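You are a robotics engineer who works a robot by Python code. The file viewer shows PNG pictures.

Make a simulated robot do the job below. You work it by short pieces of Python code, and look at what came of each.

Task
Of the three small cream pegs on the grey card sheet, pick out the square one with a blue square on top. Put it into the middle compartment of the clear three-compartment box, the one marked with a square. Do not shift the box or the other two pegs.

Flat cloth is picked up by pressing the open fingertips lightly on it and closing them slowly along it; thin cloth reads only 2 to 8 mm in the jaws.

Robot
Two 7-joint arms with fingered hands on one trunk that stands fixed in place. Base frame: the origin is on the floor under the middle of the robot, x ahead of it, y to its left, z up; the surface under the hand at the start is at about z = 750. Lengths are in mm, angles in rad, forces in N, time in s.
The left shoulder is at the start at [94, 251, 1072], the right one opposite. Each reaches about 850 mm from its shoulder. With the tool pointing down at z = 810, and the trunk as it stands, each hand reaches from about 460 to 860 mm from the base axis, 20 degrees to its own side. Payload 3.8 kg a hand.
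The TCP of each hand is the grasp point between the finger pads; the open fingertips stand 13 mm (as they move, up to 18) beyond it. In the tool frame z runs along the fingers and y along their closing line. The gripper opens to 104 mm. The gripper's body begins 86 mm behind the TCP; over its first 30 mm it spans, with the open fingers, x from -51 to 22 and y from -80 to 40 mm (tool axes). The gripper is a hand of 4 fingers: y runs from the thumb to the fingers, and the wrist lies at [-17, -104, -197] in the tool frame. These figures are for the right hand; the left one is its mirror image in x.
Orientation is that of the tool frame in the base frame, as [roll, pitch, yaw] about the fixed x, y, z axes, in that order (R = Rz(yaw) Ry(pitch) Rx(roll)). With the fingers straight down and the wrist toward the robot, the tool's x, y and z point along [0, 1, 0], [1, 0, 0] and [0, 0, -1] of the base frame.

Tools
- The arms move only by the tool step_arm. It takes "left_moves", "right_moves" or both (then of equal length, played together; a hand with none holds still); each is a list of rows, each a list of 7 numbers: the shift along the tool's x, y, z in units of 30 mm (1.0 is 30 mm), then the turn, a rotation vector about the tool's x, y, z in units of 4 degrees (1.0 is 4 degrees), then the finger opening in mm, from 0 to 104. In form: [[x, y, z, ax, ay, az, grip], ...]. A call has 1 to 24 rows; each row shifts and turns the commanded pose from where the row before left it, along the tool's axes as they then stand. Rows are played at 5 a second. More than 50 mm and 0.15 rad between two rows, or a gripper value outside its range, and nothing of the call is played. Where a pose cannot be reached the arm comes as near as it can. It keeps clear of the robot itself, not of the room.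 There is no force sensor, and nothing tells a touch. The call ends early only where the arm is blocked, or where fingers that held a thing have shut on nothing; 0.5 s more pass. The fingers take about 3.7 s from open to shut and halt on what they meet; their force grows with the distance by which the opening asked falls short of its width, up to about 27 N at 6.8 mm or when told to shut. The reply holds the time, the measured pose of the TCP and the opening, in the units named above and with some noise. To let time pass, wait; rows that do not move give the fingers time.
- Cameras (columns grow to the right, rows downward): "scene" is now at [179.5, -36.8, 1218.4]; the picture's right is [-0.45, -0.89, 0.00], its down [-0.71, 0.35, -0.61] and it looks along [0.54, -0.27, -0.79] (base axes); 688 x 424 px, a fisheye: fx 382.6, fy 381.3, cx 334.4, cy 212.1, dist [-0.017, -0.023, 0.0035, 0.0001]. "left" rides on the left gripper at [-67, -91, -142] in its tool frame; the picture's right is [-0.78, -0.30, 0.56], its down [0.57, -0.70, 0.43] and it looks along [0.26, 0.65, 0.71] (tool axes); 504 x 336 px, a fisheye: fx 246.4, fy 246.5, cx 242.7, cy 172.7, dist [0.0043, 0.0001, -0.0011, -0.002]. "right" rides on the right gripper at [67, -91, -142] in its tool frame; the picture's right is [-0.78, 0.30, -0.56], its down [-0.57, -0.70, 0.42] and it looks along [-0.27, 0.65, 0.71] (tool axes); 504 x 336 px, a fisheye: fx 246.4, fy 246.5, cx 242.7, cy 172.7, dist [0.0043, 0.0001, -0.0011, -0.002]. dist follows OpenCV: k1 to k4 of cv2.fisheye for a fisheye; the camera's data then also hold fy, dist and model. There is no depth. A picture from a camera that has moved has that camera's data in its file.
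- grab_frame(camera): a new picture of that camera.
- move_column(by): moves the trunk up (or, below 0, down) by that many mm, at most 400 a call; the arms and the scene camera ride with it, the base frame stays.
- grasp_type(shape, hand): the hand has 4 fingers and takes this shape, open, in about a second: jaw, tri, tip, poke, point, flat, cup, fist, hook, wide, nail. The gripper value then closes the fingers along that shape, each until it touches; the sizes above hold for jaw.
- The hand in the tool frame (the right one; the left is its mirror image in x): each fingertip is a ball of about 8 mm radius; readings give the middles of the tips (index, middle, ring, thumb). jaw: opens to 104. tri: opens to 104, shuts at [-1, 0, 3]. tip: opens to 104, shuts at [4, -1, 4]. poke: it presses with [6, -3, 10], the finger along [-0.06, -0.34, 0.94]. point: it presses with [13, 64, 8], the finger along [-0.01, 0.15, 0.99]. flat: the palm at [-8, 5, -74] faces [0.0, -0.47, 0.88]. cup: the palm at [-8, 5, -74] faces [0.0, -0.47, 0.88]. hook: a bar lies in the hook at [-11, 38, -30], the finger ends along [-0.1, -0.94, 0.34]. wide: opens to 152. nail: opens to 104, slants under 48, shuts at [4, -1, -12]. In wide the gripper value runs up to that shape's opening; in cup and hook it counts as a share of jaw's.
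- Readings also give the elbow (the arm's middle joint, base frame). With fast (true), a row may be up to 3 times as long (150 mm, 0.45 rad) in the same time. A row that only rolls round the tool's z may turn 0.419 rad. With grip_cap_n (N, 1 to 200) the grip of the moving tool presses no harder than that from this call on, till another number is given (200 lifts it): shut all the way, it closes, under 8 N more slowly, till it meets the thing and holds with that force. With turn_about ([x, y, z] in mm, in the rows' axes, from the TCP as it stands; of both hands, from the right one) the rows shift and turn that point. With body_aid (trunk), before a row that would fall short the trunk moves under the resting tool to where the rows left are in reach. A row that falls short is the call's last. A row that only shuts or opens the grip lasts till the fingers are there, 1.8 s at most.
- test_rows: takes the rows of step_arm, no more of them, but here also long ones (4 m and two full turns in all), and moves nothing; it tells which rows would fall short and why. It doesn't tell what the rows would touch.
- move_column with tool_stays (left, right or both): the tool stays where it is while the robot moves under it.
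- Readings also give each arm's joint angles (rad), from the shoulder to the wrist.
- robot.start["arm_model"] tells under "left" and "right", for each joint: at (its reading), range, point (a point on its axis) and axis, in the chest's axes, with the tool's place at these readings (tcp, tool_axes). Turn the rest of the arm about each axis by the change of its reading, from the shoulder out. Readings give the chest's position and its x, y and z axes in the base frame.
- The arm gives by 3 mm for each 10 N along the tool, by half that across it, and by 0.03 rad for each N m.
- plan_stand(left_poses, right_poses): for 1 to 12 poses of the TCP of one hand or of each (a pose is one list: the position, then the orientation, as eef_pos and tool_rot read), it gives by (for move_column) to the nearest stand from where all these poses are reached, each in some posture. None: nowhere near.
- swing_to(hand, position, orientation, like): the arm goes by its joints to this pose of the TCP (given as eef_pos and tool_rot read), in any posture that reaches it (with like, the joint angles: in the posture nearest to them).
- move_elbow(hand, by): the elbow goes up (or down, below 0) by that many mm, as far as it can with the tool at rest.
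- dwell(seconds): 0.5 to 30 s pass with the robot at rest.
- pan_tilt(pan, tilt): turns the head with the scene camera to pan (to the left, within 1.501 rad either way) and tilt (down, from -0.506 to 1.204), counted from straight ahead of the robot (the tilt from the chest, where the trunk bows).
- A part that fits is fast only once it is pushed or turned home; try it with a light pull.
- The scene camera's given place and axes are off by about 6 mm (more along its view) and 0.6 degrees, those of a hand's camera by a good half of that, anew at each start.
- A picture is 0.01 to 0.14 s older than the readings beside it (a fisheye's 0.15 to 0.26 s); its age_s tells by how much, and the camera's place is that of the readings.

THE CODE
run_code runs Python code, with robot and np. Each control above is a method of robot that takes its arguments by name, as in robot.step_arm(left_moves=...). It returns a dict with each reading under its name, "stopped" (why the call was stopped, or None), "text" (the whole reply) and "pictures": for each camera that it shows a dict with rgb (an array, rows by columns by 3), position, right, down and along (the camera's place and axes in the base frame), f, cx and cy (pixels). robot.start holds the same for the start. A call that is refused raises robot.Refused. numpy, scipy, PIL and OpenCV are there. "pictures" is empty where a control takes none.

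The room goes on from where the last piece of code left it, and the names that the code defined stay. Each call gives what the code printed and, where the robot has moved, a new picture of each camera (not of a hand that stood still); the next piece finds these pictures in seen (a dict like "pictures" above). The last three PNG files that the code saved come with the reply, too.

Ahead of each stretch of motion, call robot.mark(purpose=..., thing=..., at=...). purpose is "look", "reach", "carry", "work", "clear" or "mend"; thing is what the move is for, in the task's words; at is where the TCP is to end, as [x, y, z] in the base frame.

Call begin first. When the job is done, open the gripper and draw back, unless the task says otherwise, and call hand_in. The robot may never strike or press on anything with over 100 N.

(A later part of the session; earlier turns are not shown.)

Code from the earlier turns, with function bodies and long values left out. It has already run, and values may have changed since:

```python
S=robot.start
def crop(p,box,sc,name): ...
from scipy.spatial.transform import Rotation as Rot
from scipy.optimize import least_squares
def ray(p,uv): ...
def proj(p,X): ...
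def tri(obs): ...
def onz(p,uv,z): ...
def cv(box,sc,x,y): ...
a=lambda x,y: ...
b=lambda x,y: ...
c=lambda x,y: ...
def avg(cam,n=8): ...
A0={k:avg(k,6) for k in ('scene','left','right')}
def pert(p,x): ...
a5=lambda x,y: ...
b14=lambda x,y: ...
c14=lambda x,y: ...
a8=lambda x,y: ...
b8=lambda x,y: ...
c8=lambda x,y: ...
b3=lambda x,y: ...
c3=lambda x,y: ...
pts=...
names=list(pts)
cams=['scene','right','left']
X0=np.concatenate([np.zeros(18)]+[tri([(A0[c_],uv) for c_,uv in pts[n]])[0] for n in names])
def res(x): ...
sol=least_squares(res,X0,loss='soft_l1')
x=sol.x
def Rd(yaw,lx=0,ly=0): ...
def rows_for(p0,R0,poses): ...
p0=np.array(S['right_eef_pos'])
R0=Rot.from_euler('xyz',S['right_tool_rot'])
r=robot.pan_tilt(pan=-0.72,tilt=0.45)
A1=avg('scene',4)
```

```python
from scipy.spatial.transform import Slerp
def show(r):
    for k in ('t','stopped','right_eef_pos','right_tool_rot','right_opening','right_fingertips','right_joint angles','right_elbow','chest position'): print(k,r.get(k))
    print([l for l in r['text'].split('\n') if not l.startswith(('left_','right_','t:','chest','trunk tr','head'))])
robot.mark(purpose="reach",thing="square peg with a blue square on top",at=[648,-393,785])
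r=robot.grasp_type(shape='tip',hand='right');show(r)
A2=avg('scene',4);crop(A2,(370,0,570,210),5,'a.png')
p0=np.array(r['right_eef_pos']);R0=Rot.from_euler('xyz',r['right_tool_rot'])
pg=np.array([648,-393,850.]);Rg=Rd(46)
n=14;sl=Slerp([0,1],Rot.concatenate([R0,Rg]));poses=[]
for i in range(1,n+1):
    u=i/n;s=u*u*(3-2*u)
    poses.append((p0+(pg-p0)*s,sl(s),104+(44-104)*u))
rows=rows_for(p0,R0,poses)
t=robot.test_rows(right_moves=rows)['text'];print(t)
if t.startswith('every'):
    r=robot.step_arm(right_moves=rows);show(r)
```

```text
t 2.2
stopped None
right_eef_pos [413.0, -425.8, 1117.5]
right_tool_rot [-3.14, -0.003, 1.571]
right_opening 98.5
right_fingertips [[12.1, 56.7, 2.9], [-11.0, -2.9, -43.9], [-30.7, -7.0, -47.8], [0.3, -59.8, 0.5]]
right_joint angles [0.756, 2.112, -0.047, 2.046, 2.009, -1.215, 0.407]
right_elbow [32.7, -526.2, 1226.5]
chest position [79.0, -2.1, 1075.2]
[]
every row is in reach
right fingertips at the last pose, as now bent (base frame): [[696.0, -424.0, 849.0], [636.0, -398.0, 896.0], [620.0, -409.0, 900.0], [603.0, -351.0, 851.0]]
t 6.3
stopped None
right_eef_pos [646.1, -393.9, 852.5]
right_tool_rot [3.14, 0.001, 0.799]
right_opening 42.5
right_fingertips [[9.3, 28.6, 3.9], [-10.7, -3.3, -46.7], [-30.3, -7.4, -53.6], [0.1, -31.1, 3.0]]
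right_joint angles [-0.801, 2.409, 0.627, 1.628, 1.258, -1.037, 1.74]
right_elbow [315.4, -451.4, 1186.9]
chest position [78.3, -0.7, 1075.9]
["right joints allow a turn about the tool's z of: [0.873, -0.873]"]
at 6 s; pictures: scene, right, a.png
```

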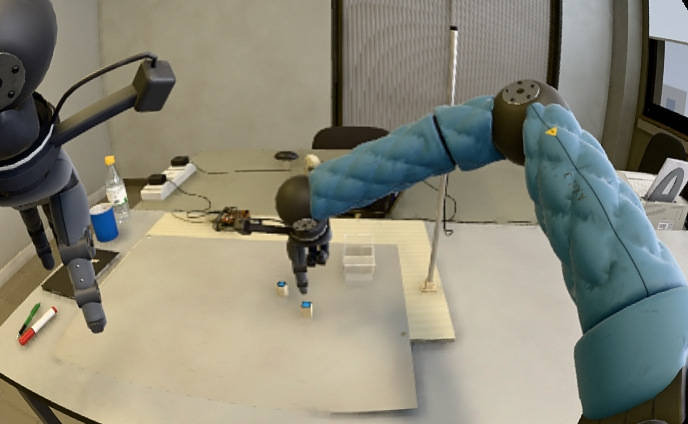

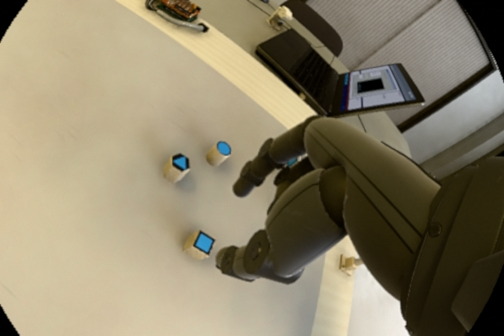

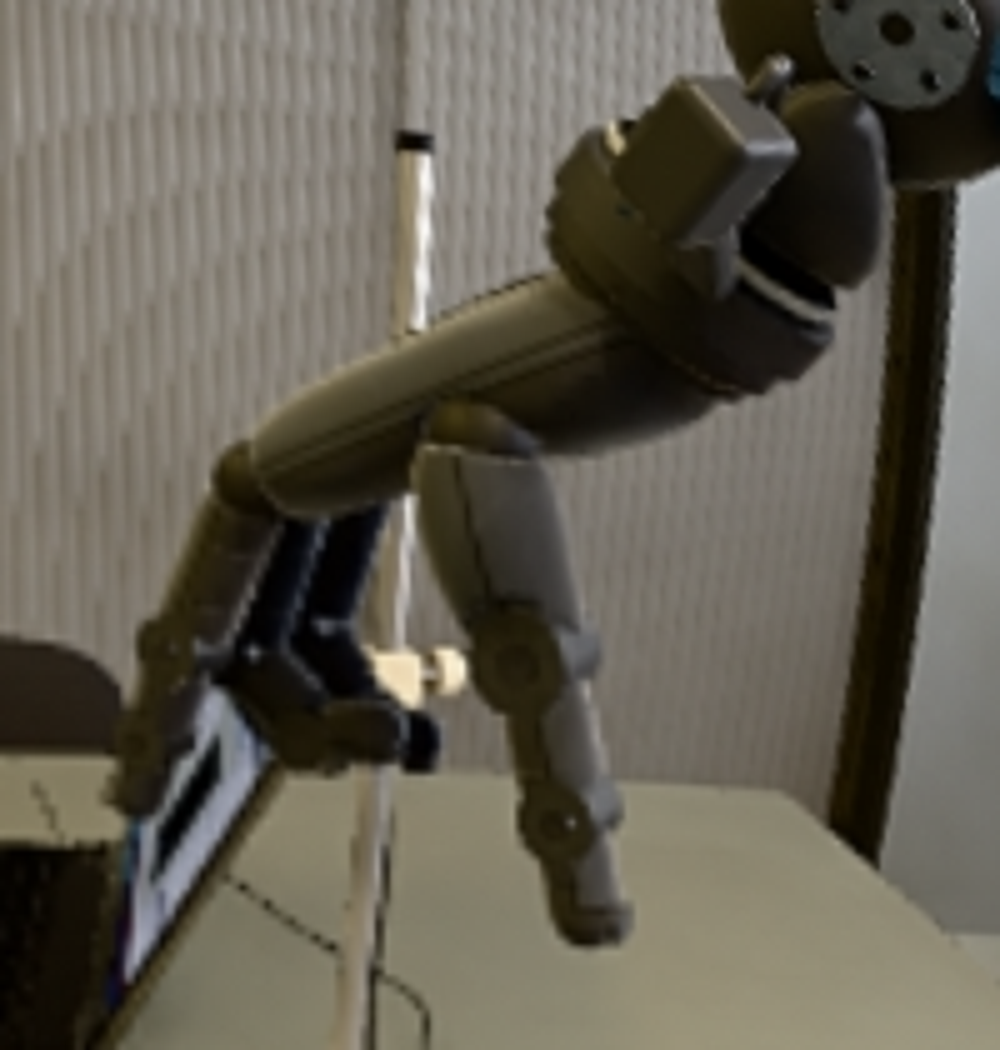

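```python
B={k:avg(k,4) for k in ('scene','left','right')}
crop(B['right'],(155,130,285,290),8,'a.png')
crop(B['left'],(370,0,504,130),8,'b.png')
crop(A1,(390,100,480,180),10,'c.png')
g=robot.grab_frame(camera='right');print(g['text'])
print({k:v for k,v in B['right'].items() if k!='rgb'})
```

```text
taken
{'position': array([ 628.7, -282.8,  993. ]), 'right': array([-0.3307, -0.7612,  0.5578]), 'down': array([-0.9012,  0.0792, -0.4262]), 'along': array([ 0.2803, -0.6437, -0.7121]), 'f': 246.4, 'cx': 242.7, 'cy': 172.7, 'fy': 246.5, 'dist': array([ 0.0043,  0.0001, -0.0011, -0.002 ]), 'model': 'fisheye', 'age_s': 0.247}
at 6 s; pictures: a.png, b.png, c.png
```

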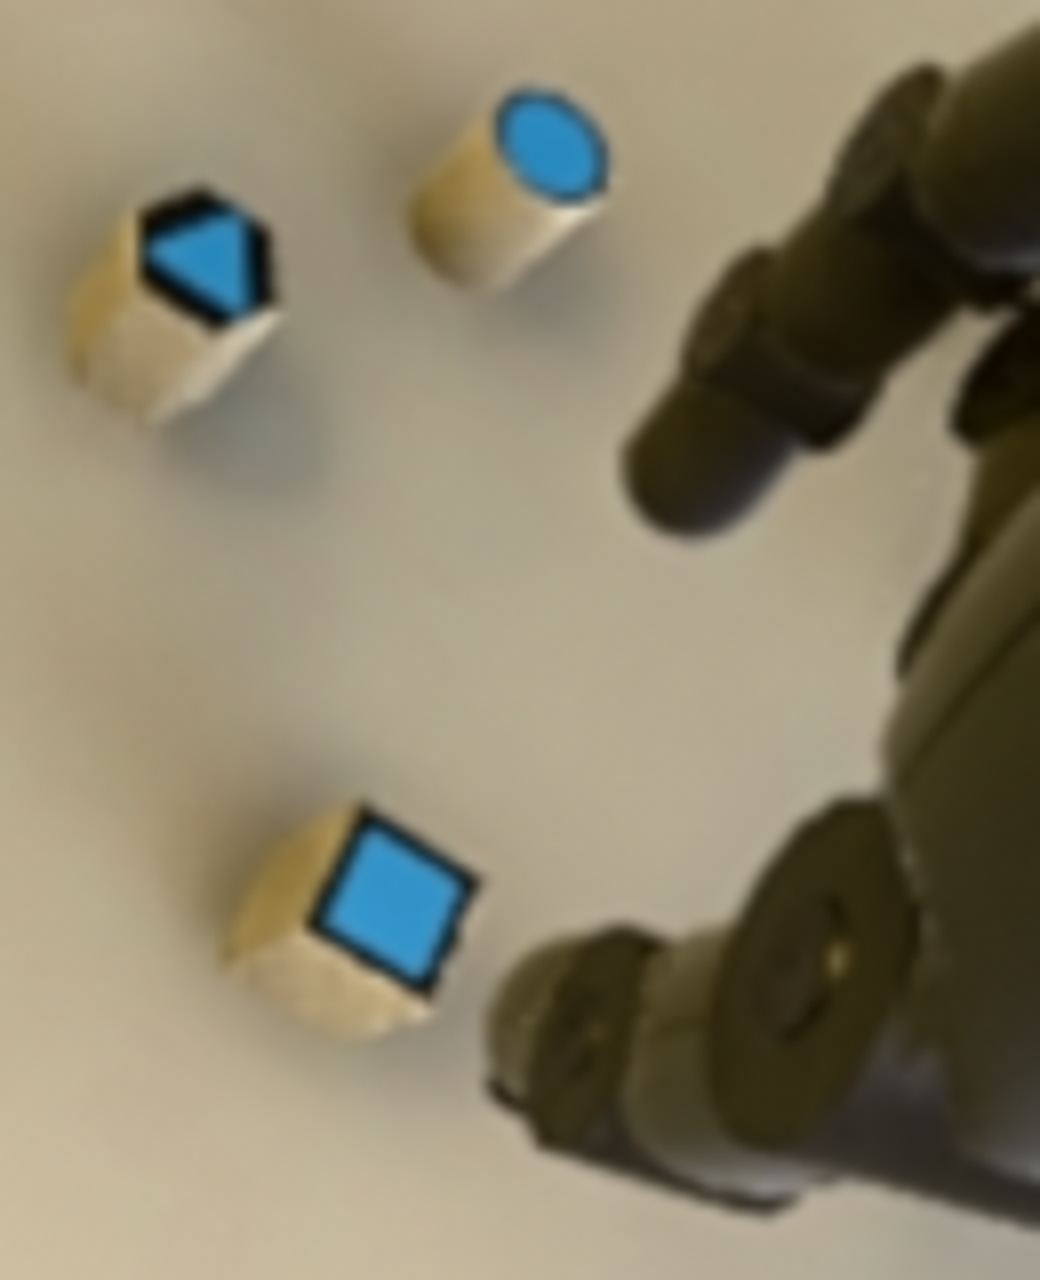

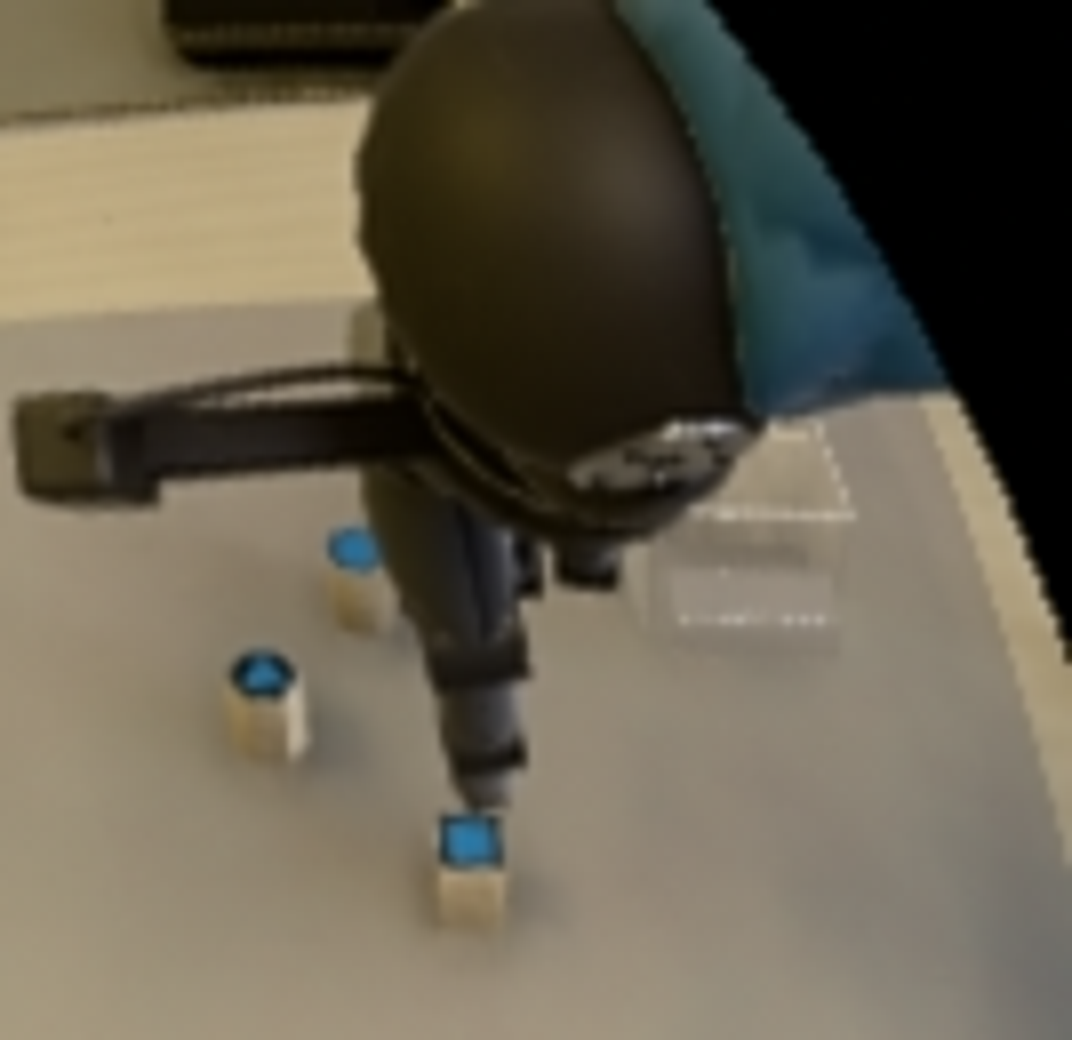

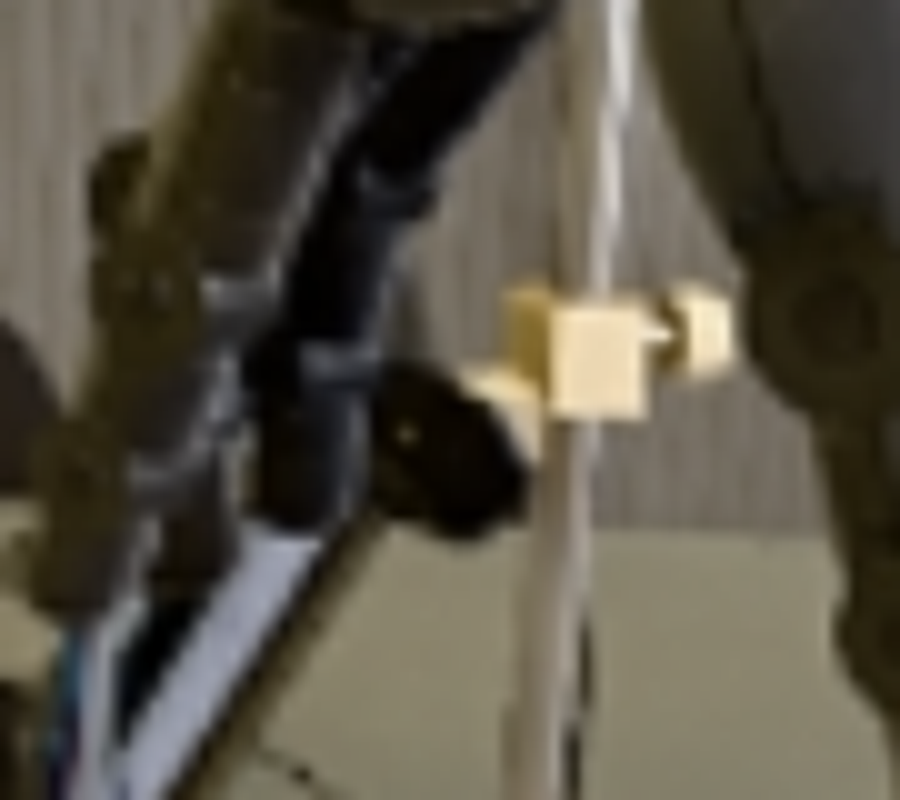

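View /workdir/runs/start0/a.png

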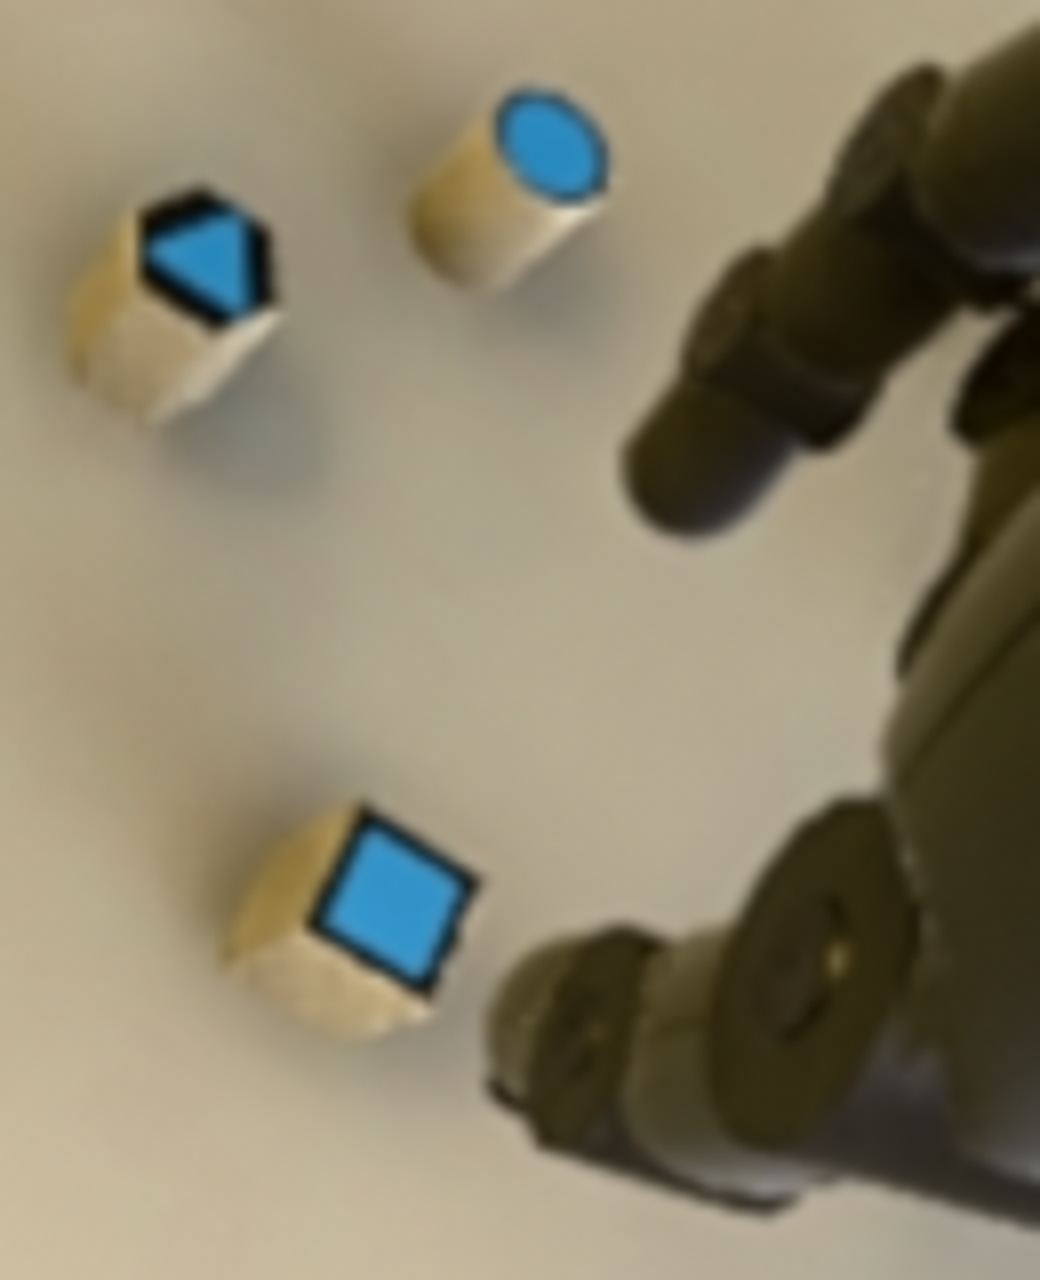

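```python
def pertc(p,x):
    q=dict(p);M=np.array([p['right'],p['down'],p['along']]).T
    q['position']=p['position']+M@x[:3]
    M2=M@Rot.from_rotvec(x[3:]).as_matrix()
    q['right'],q['down'],q['along']=M2.T
    return q
V={'scene':(A0['scene'],0),'right':(A0['right'],1),'left':(A0['left'],2),'s1':(A1,0),'r1':(B['right'],1),'l1':(B['left'],2),'s2':(B['scene'],0)}
r8=lambda x,y:('r1',cv((155,130),8,x,y)); s2=lambda x,y:('s1',cv((0,0),2,x,y))
def blue(p,uv,w):
    u,v=int(round(uv[0])),int(round(uv[1]));im=p['rgb'][v-w:v+w+1,u-w:u+w+1].astype(float)
    m=np.clip(im[...,2]-im[...,0]-20,0,None);yy,xx=np.mgrid[v-w:v+w+1,u-w:u+w+1]
    return ((m*xx).sum()/m.sum(),(m*yy).sum()/m.sum())
pts2={k:list(v) for k,v in pts.items()}
pts2['sq']+=[r8(394,901),s2(612,607)];pts2['tri']+=[r8(210,262),s2(564,566)];pts2['circ']+=[r8(551,146),s2(602,539)]
for k in ('sq','tri','circ'):
    pts2[k]=[(v,blue(V[v][0],uv,14 if v=='r1' else 7)) for v,uv in pts2[k]]
pts2['pin3']+=[s2(806,664)];pts2['pin1']+=[s2(298,470)]
pts2['polebase']=[a5(592,597),s2(858,572),('r1',(349,265))]
pc=np.array(r['right_eef_pos']);Rc=Rot.from_euler('xyz',r['right_tool_rot'])
tips=pc+Rc.apply(r['right_fingertips'])
print('tips proj (8x)',(proj(B['right'],tips[[0,3]])-[155,130]+.5)*8-.5)
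fixed=[(tips[0],*r8(694,466),1.5)]
def solve(pts2,fixed):
    names=list(pts2)
    X0=np.concatenate([np.zeros(18)]+[tri([(V[v][0],uv) for v,uv in pts2[n]])[0] for n in names])
    def res(x):
        C={v:pertc(p,x[6*i:6*i+6]) for v,(p,i) in V.items()};r=[]
        X={n:x[18+3*j:21+3*j] for j,n in enumerate(names)}
        for n in names:
            for v,uv in pts2[n]: r+=list((proj(C[v],X[n])[0]-uv)/(0.25 if n in('sq','tri','circ') else 2 if n=='polebase' else 0.5))
        for Xf,v,uv,s in fixed: r+=list((proj(C[v],Xf)[0]-uv)/s)
        for i,s in enumerate((1,.6,.6)): r+=list(x[6*i:6*i+3]/(4*s))+list(x[6*i+3:6*i+6]/(.007*s))
        r+=[(X['nl'][2]-X[k][2]) for k in('nr','fl','fr')]+[(X['d1l'][2]-X[k][2]) for k in('d1r','d2l','d2r')]+[(X['pin1'][2]-X[k][2])/2 for k in('pin2','pin3','corner','corner3')]
        return np.array(r)
    sol=least_squares(res,X0,loss='soft_l1',x_scale='jac');x=sol.x
    print(sol.cost,x[:18].reshape(3,6).round(4))
    X={n:x[18+3*j:21+3*j] for j,n in enumerate(names)}
    for n in names: print(n,X[n].round(1))
    return x[:18].reshape(3,6),X
np.set_printoptions(suppress=True)
E,X=solve(pts2,fixed)
Cr=pertc(B['right'],E[1])
cs=np.array([onz(Cr,r8(*q)[1],X['sq'][2]) for q in [(363,803),(483,880),(428,1000),(305,922)]]);print(cs,cs.mean(0))
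for i in range(4):
    d=cs[(i+1)%4]-cs[i];print(np.linalg.norm(d).round(1),np.degrees(np.arctan2(d[1],d[0])).round(1))
for z in (755,758,761,764): print(z,onz(Cr,r8(222,962)[1],z),onz(Cr,r8(342,1042)[1],z))
print('tips proj (8x)',(proj(Cr,tips[[0,3]])-[155,130]+.5)*8-.5)
Cs=pertc(A1,E[0])
for uv in [(449.5,135.5),(435,145),(427,141),(436,154)]:
    o,d=ray(Cs,uv);print(uv,[(o+d*t/np.hypot(*d[:2])).round() for t in (660,700,740)])
```

```text
tips proj (8x) [[ 699.86344249  462.86263462]
 [ 580.35573038 1041.71100123]]
16.46598364919646 [[-2.4828  3.3979  1.2692 -0.0001 -0.0037  0.0032]
 [ 0.2871  0.0655 -1.5814  0.0027  0.0006  0.0008]
 [ 2.7278 -0.1501 -3.4159  0.003   0.0038 -0.0021]]
sq [ 644.3 -392.1  788.6]
tri [ 728.2 -393.   789.2]
circ [ 743.1 -452.8  789.5]
nl [ 668.3 -510.3  816.5]
nr [ 626.7 -555.5  816.7]
fl [ 761.6 -597.9  816.3]
fr [ 720.  -646.1  816.4]
d1l [ 698.6 -540.8  809.5]
d1r [ 659.6 -584.9  809.5]
d2l [ 730.9 -571.4  809.3]
d2r [ 689.7 -613.4  809.8]
pin1 [1175.6 -233.8  765.9]
pin2 [953.6 -17.1 765.8]
pin3 [ 481.9 -488.6  764.9]
cap [1390.6 -192.2  953.4]
corner [ 353.2 -376.5  767.7]
corner2 [ 405.6 -553.   758.2]
corner3 [ 701.3 -723.3  766. ]
polebase [ 534.8 -636.8  767.8]
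[[ 656.7 -392.4  788.6]
 [ 644.1 -404.8  788.6]
 [ 632.2 -392.4  788.6]
 [ 644.8 -380.4  788.6]] [ 644.45 -392.5   788.6 ]
17.7 -135.5
17.2 133.8
17.4 43.6
16.9 -45.2
755 [ 645.2 -383.3  755. ] [ 630.8 -396.2  755. ]
758 [ 645. -382.  758.] [ 630.8 -394.8  758. ]
761 [ 644.8 -380.7  761. ] [ 630.8 -393.3  761. ]
764 [ 644.5 -379.5  764. ] [ 630.7 -391.9  764. ]
tips proj (8x) [[ 696.03015799  466.64386145]
 [ 577.57698411 1040.11231244]]
(449.5, 135.5) [array([ 526., -628., 1097.]), array([ 547., -662., 1088.]), array([ 568., -697., 1078.])]
(435, 145) [array([ 547., -615., 1077.]), array([ 569., -649., 1066.]), array([ 591., -682., 1055.])]
(427, 141) [array([ 559., -607., 1083.]), array([ 582., -640., 1072.]), array([ 604., -673., 1062.])]
(436, 154) [array([ 544., -617., 1061.]), array([ 566., -651., 1049.]), array([ 588., -684., 1037.])]
at 6 s; pictures: none, as the robot has not moved
```

```python
def cur(r): return np.array(r['right_eef_pos']),Rot.from_euler('xyz',r['right_tool_rot'])
peg=np.array([644.4,-392.4,782.0]);Rg=Rd(33)
pg=peg-Rg.apply([4,-1,3.6]);print(pg)
robot.mark(purpose="reach",thing="square peg with a blue square on top",at=[float(v) for v in pg])
p0,R0=cur(r);sl=Slerp([0,1],Rot.concatenate([R0,Rg]));n=7;poses=[]
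sm=lambda u:(lambda v:v*v*(3-2*v))(min(max(u,0),1))
for i in range(1,n+1):
    u=i/n;s=sm(u);s2_=sm(u*1.4)
    q=p0+(pg-p0)*np.array([s2_,s2_,s])
    poses.append((q,sl(s2_),34))
r=robot.step_arm(right_moves=rows_for(p0,R0,poses));show(r)
C={k:avg(k,4) for k in ('scene','left','right')}
crop(C['right'],(180,170,290,280),9,'a.png')
crop(C['scene'],(270,255,350,335),10,'b.png')
```

```text
[ 641.58995676 -395.41722671  785.6       ]
t 8.1
stopped None
right_eef_pos [641.7, -393.6, 784.0]
right_tool_rot [3.141, 0.0, 0.579]
right_opening 32.7
right_fingertips [[9.1, 24.6, 3.8], [-10.7, -3.3, -46.7], [-30.3, -7.4, -53.6], [-0.4, -26.3, 3.2]]
right_joint angles [-0.969, 2.499, 0.616, 1.55, 1.239, -1.075, 2.021]
right_elbow [351.2, -430.9, 1157.2]
chest position [78.4, -0.6, 1075.9]
["right joints allow a turn about the tool's z of: [0.349, -1.047]"]
at 8 s; pictures: scene, right, a.png, b.png
```

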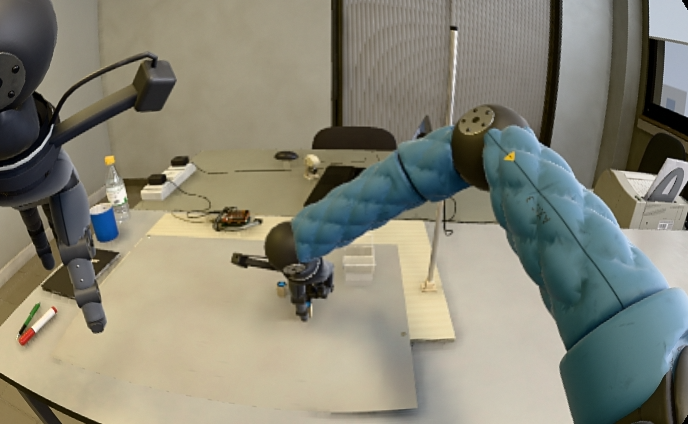

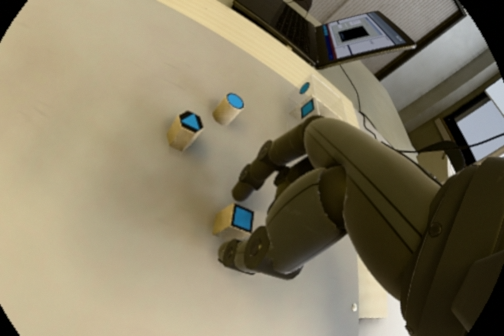

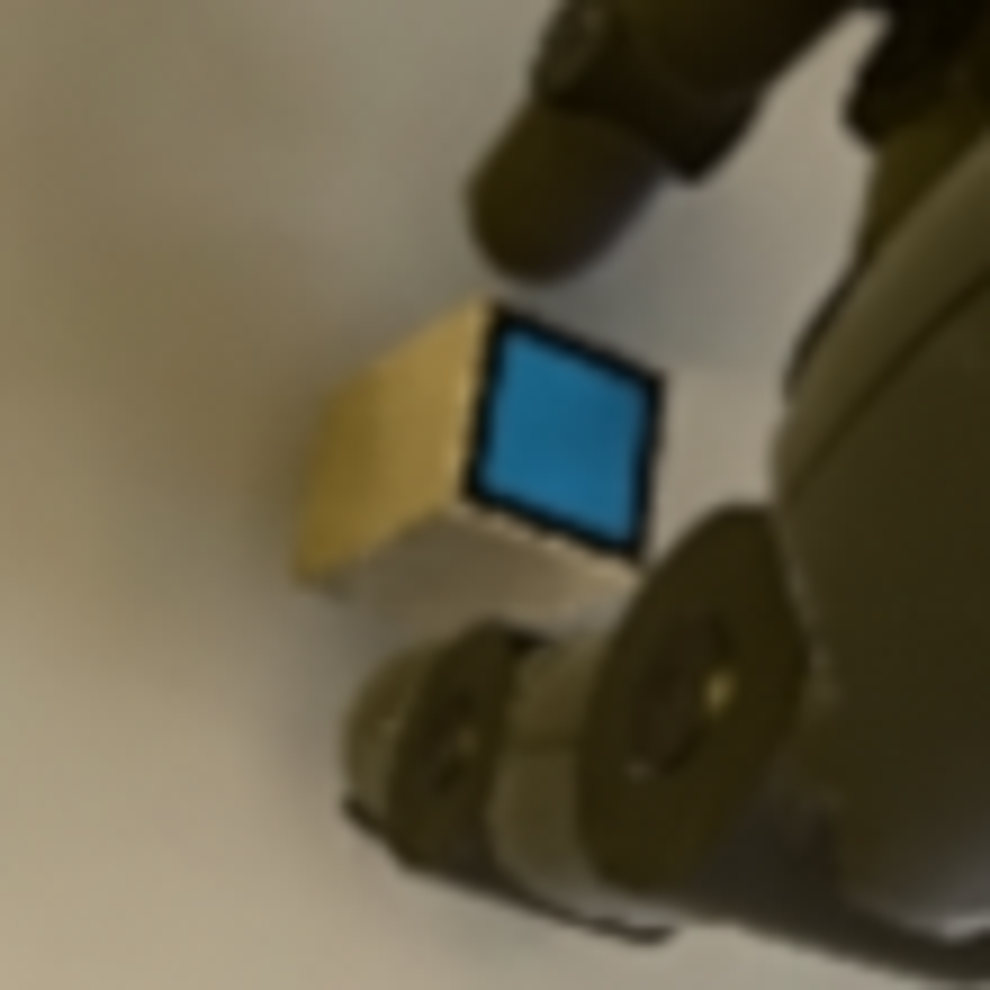

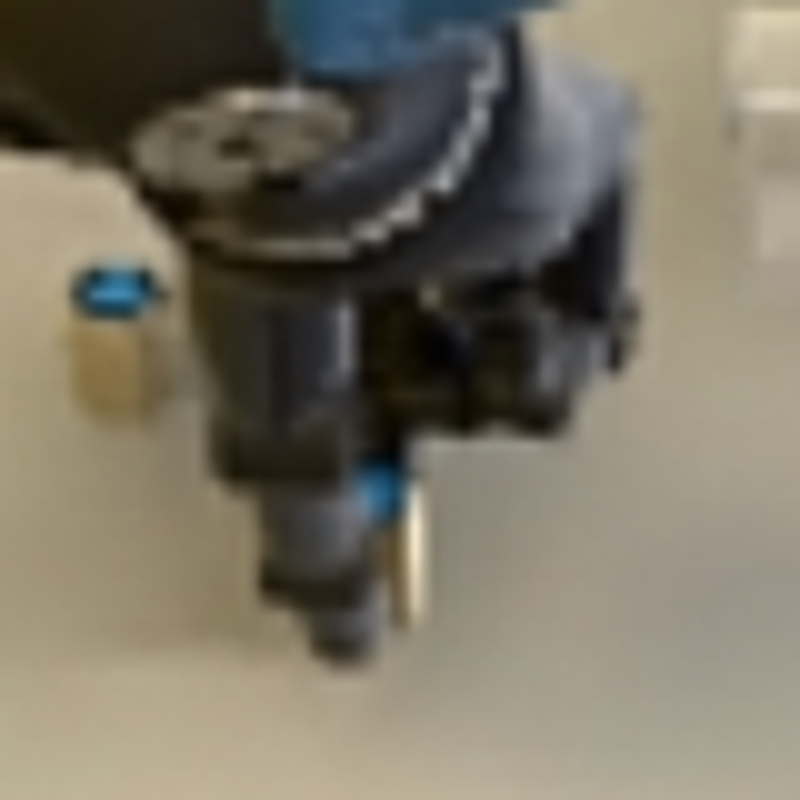

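```python
V['r2']=(C['right'],1)
r9=lambda x,y:('r2',cv((180,170),9,x,y))
pts3={k:list(v) for k,v in pts2.items()}
pts3['sq']+=[('r2',blue(C['right'],(242,218),17))];pts3['tri']+=[('r2',blue(C['right'],(191,122),15))];pts3['circ']+=[('r2',blue(C['right'],(235,101),15))]
pc,Rc=cur(r);tips2=pc+Rc.apply(r['right_fingertips'])
fixed2=fixed+[(tips2[0],*r9(540,205),1.5)]
E,X=solve(pts3,fixed2)
Cr=pertc(C['right'],E[1])
cs=np.array([onz(Cr,r9(*q)[1],X['sq'][2]) for q in [(495,302),(667,375),(642,567),(462,497)]]);print(cs,cs.mean(0))
for i in range(4):
    d=cs[(i+1)%4]-cs[i];print(np.linalg.norm(d).round(1),np.degrees(np.arctan2(d[1],d[0])).round(1))
for z in (758,761,764): print(z,onz(Cr,r9(292,585)[1],z))
Rp=Rot.from_euler('z',-45.8,degrees=True)
print('tips in peg frame',Rp.inv().apply(tips2[[0,3]]-cs.mean(0)))
crop(C['right'],(275,60,355,140),12,'a.png')
crop(C['left'],(395,70,465,140),12,'b.png')
```

```text
22.03107902745324 [[-3.3693  5.3421  1.724   0.001  -0.0023  0.0031]
 [ 0.0469 -1.5303 -2.9381 -0.0015  0.0016  0.0007]
 [ 2.0468  0.1804 -2.5473  0.0032  0.0054 -0.0018]]
sq [ 644.5 -392.5  786.8]
tri [ 730.3 -394.5  786. ]
circ [ 745.  -454.7  786.8]
nl [ 669.1 -511.7  814.5]
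nr [ 627.4 -557.2  814.7]
fl [ 762.9 -599.8  814.4]
fr [ 721.1 -648.2  814.5]
d1l [ 699.7 -542.6  807.2]
d1r [ 660.5 -587.   807.2]
d2l [ 732.2 -573.4  807.1]
d2r [ 690.7 -615.7  807.6]
pin1 [1177.3 -234.6  763.8]
pin2 [955.3 -17.1 763.6]
pin3 [ 481.9 -489.4  763. ]
cap [1397.7 -193.   950. ]
corner [ 352.4 -376.3  766.4]
corner2 [ 404.9 -554.   756.4]
corner3 [ 702.2 -725.6  764. ]
polebase [ 533.9 -636.4  768. ]
[[ 656.6 -392.9  786.8]
 [ 644.3 -405.4  786.8]
 [ 631.8 -392.7  786.8]
 [ 644.2 -380.5  786.8]] [ 644.225 -392.875  786.8  ]
17.5 -134.5
17.8 134.5
17.4 44.5
17.5 -45.0
758 [ 643.9 -380.2  758. ]
761 [ 644.  -378.5  761. ]
764 [ 644.1 -376.7  764. ]
tips in peg frame [[ 24.64791713   1.91120163  -6.58542006]
 [-27.12975324   2.32125175  -6.01558623]]
at 8 s; pictures: a.png, b.png
```

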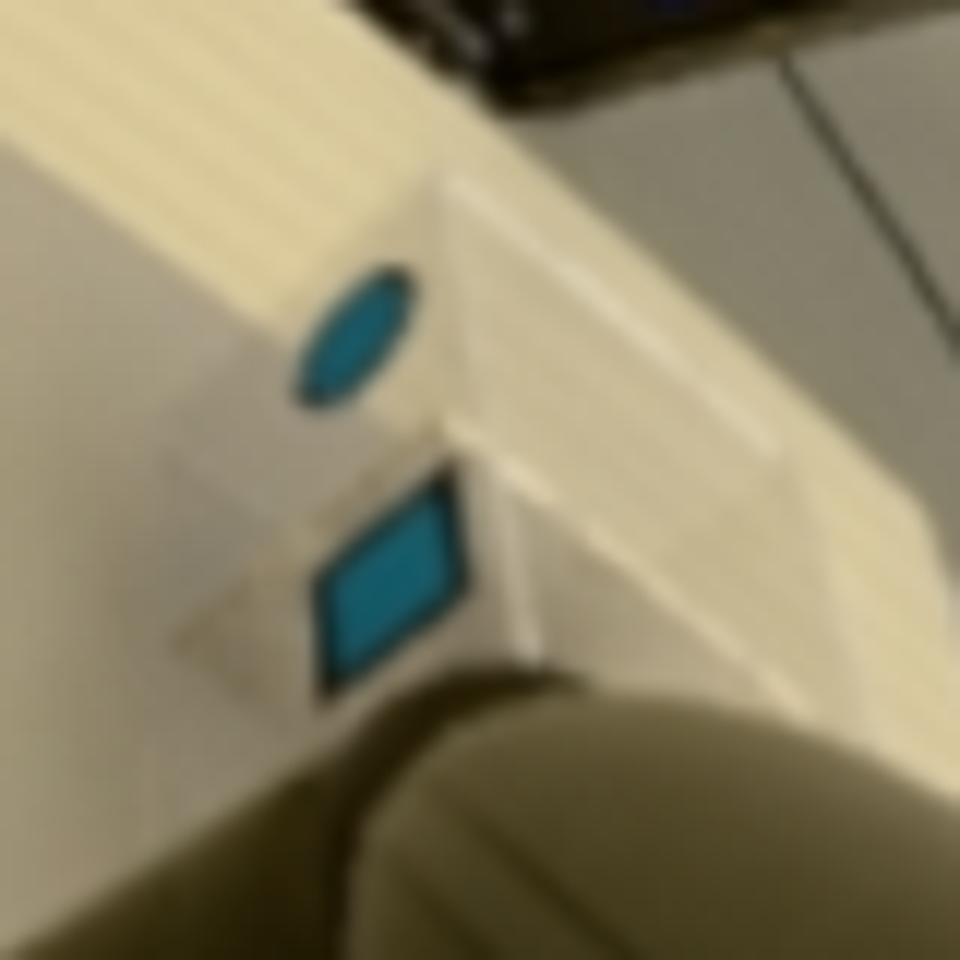

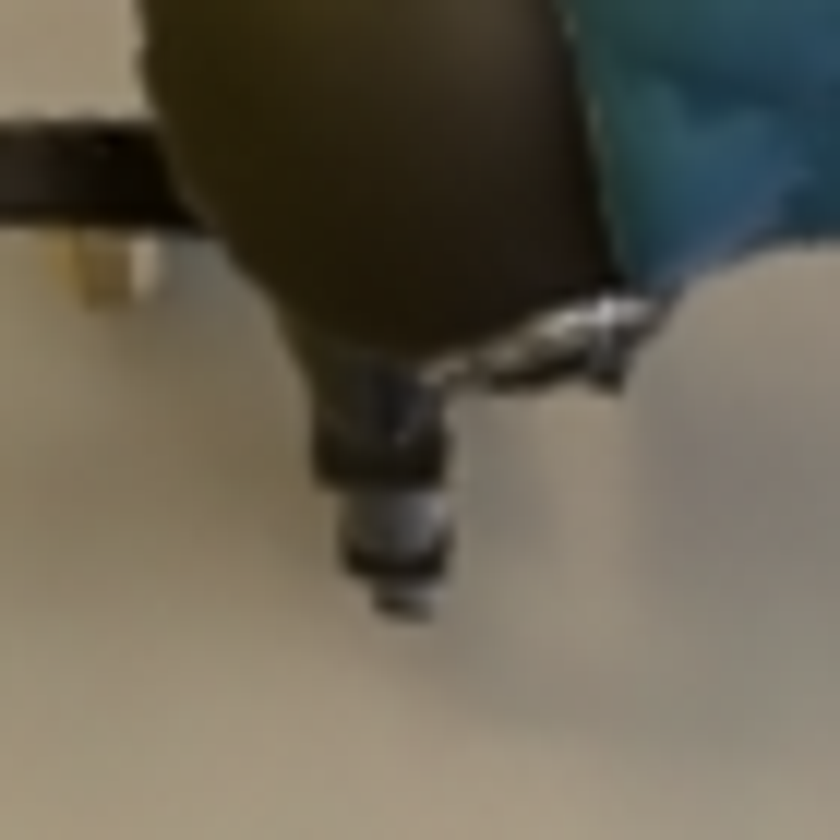

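```python
p0,R0=cur(r);q=p0+Rp.apply([1.2,-1.8,0])
r=robot.step_arm(right_moves=rows_for(p0,R0,[(q,R0,27),(q,R0,0)]),grip_cap_n=8);show(r)
D={k:avg(k,3) for k in ('right',)}
crop(D['right'],(180,170,290,280),9,'a.png')
```

```text
t 9.8
stopped None
right_eef_pos [641.4, -396.1, 784.7]
right_tool_rot [3.141, 0.0, 0.579]
right_opening 12.7
right_fingertips [[7.9, 14.1, 5.0], [-11.1, -2.2, -50.0], [-30.3, -7.3, -58.4], [-1.9, -15.0, 2.8]]
right_joint angles [-0.967, 2.494, 0.614, 1.55, 1.239, -1.073, 2.016]
right_elbow [351.2, -432.7, 1154.9]
chest position [78.4, -0.6, 1075.9]
["right joints allow a turn about the tool's z of: [0.524, -1.047]"]
at 10 s; pictures: scene, right, a.png
```

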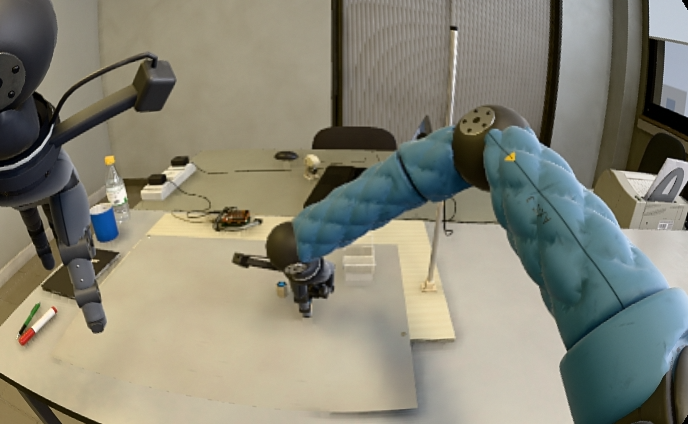

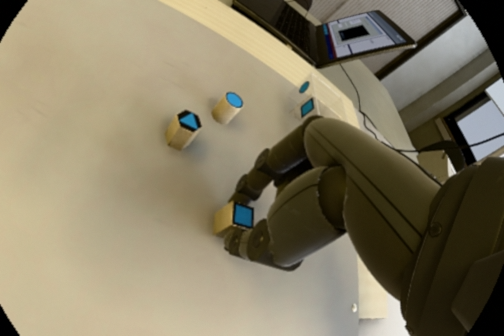

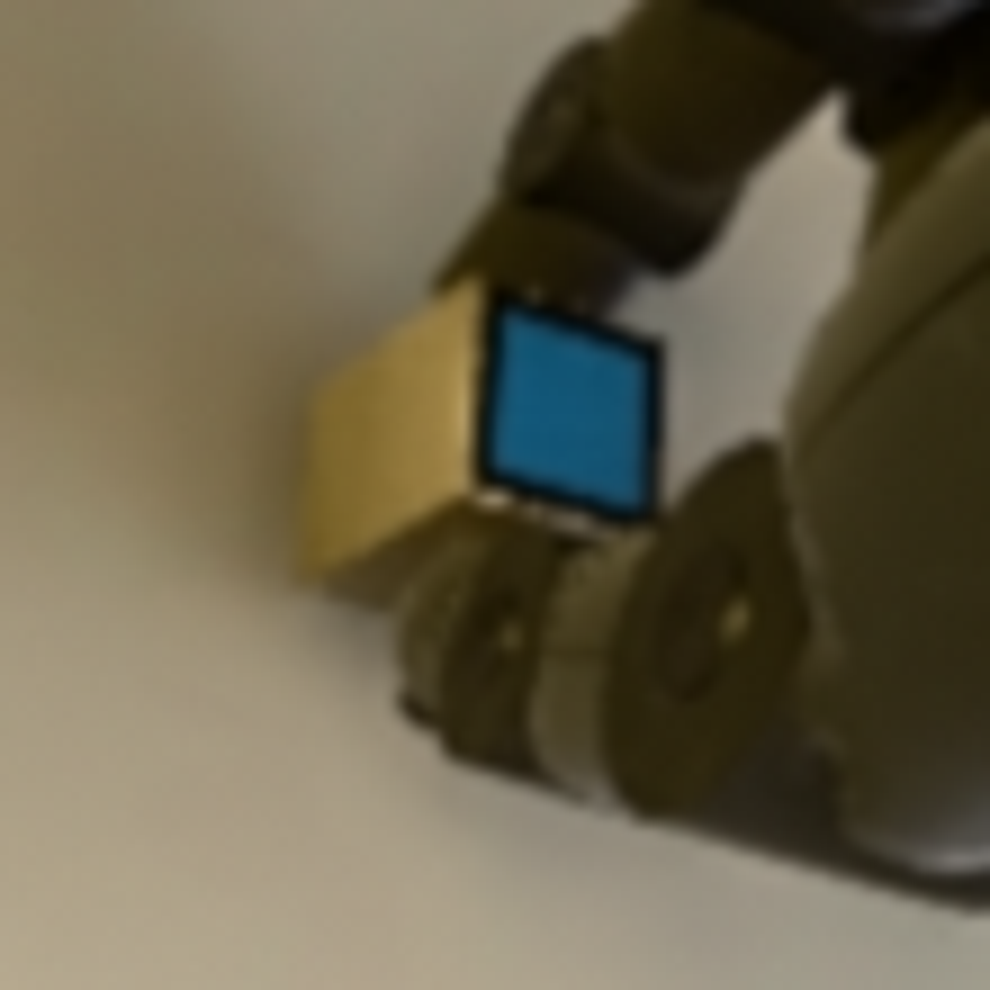

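```python
p0,R0=cur(r);Rb=Rd(35)
ft=np.array(r['right_fingertips']);mid=(ft[0]+ft[3])/2
tgt=np.array([695.8,-579.7,0])-Rb.apply(mid);tgt[2]=852
robot.mark(purpose="carry",thing="square peg into the middle compartment of the clear box",at=[float(tgt[0]),float(tgt[1]),821.0])
ctrl=np.array([p0,p0+[0,0,110],tgt+[-10,35,40],tgt]);n=16;sl=Slerp([0,1],Rot.concatenate([R0,Rb]));poses=[]
for i in range(1,n+1):
    s=sm(i/n);w=np.array([(1-s)**3,3*s*(1-s)**2,3*s*s*(1-s),s**3])
    poses.append((w@ctrl,sl(s),0))
print(np.array([p[0] for p in poses]).round())
rows=rows_for(p0,R0,poses)
t=robot.test_rows(right_moves=rows)['text'];print(t)
if t.startswith('every'):
    r=robot.step_arm(right_moves=rows);show(r)
    F={k:avg(k,4) for k in ('scene','left','right')}
    crop(F['right'],(140,100,320,336),6,'a.png')
    crop(F['scene'],(325,210,400,295),11,'b.png')
    crop(F['left'],(425,20,495,90),14,'c.png')
```

```text
[[ 641. -396.  788.]
 [ 642. -397.  798.]
 [ 642. -400.  812.]
 [ 644. -406.  828.]
 [ 647. -417.  844.]
 [ 652. -433.  858.]
 [ 657. -453.  868.]
 [ 664. -476.  875.]
 [ 670. -500.  877.]
 [ 677. -522.  876.]
 [ 682. -542.  873.]
 [ 687. -558.  868.]
 [ 690. -569.  862.]
 [ 692. -577.  857.]
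 [ 693. -581.  853.]
 [ 694. -582.  852.]]
every row is in reach
right fingertips at the last pose, as now bent (base frame): [[708.0, -589.0, 848.0], [682.0, -586.0, 903.0], [665.0, -593.0, 911.0], [683.0, -571.0, 850.0]]
t 13.9
stopped None
right_eef_pos [695.1, -580.5, 851.4]
right_tool_rot [3.14, -0.004, 0.61]
right_opening 14.0
right_fingertips [[7.3, 13.0, 3.5], [-11.5, -2.0, -57.2], [-29.4, -3.2, -63.2], [0.1, -16.0, 3.3]]
right_joint angles [-1.026, 2.367, 0.682, 0.935, 1.532, -0.911, 1.229]
right_elbow [331.8, -462.7, 1133.2]
chest position [78.5, -1.0, 1075.9]
["right joints allow a turn about the tool's z of: [0.349, -0.873]"]
at 14 s; pictures: scene, right, a.png, b.png, c.png
```

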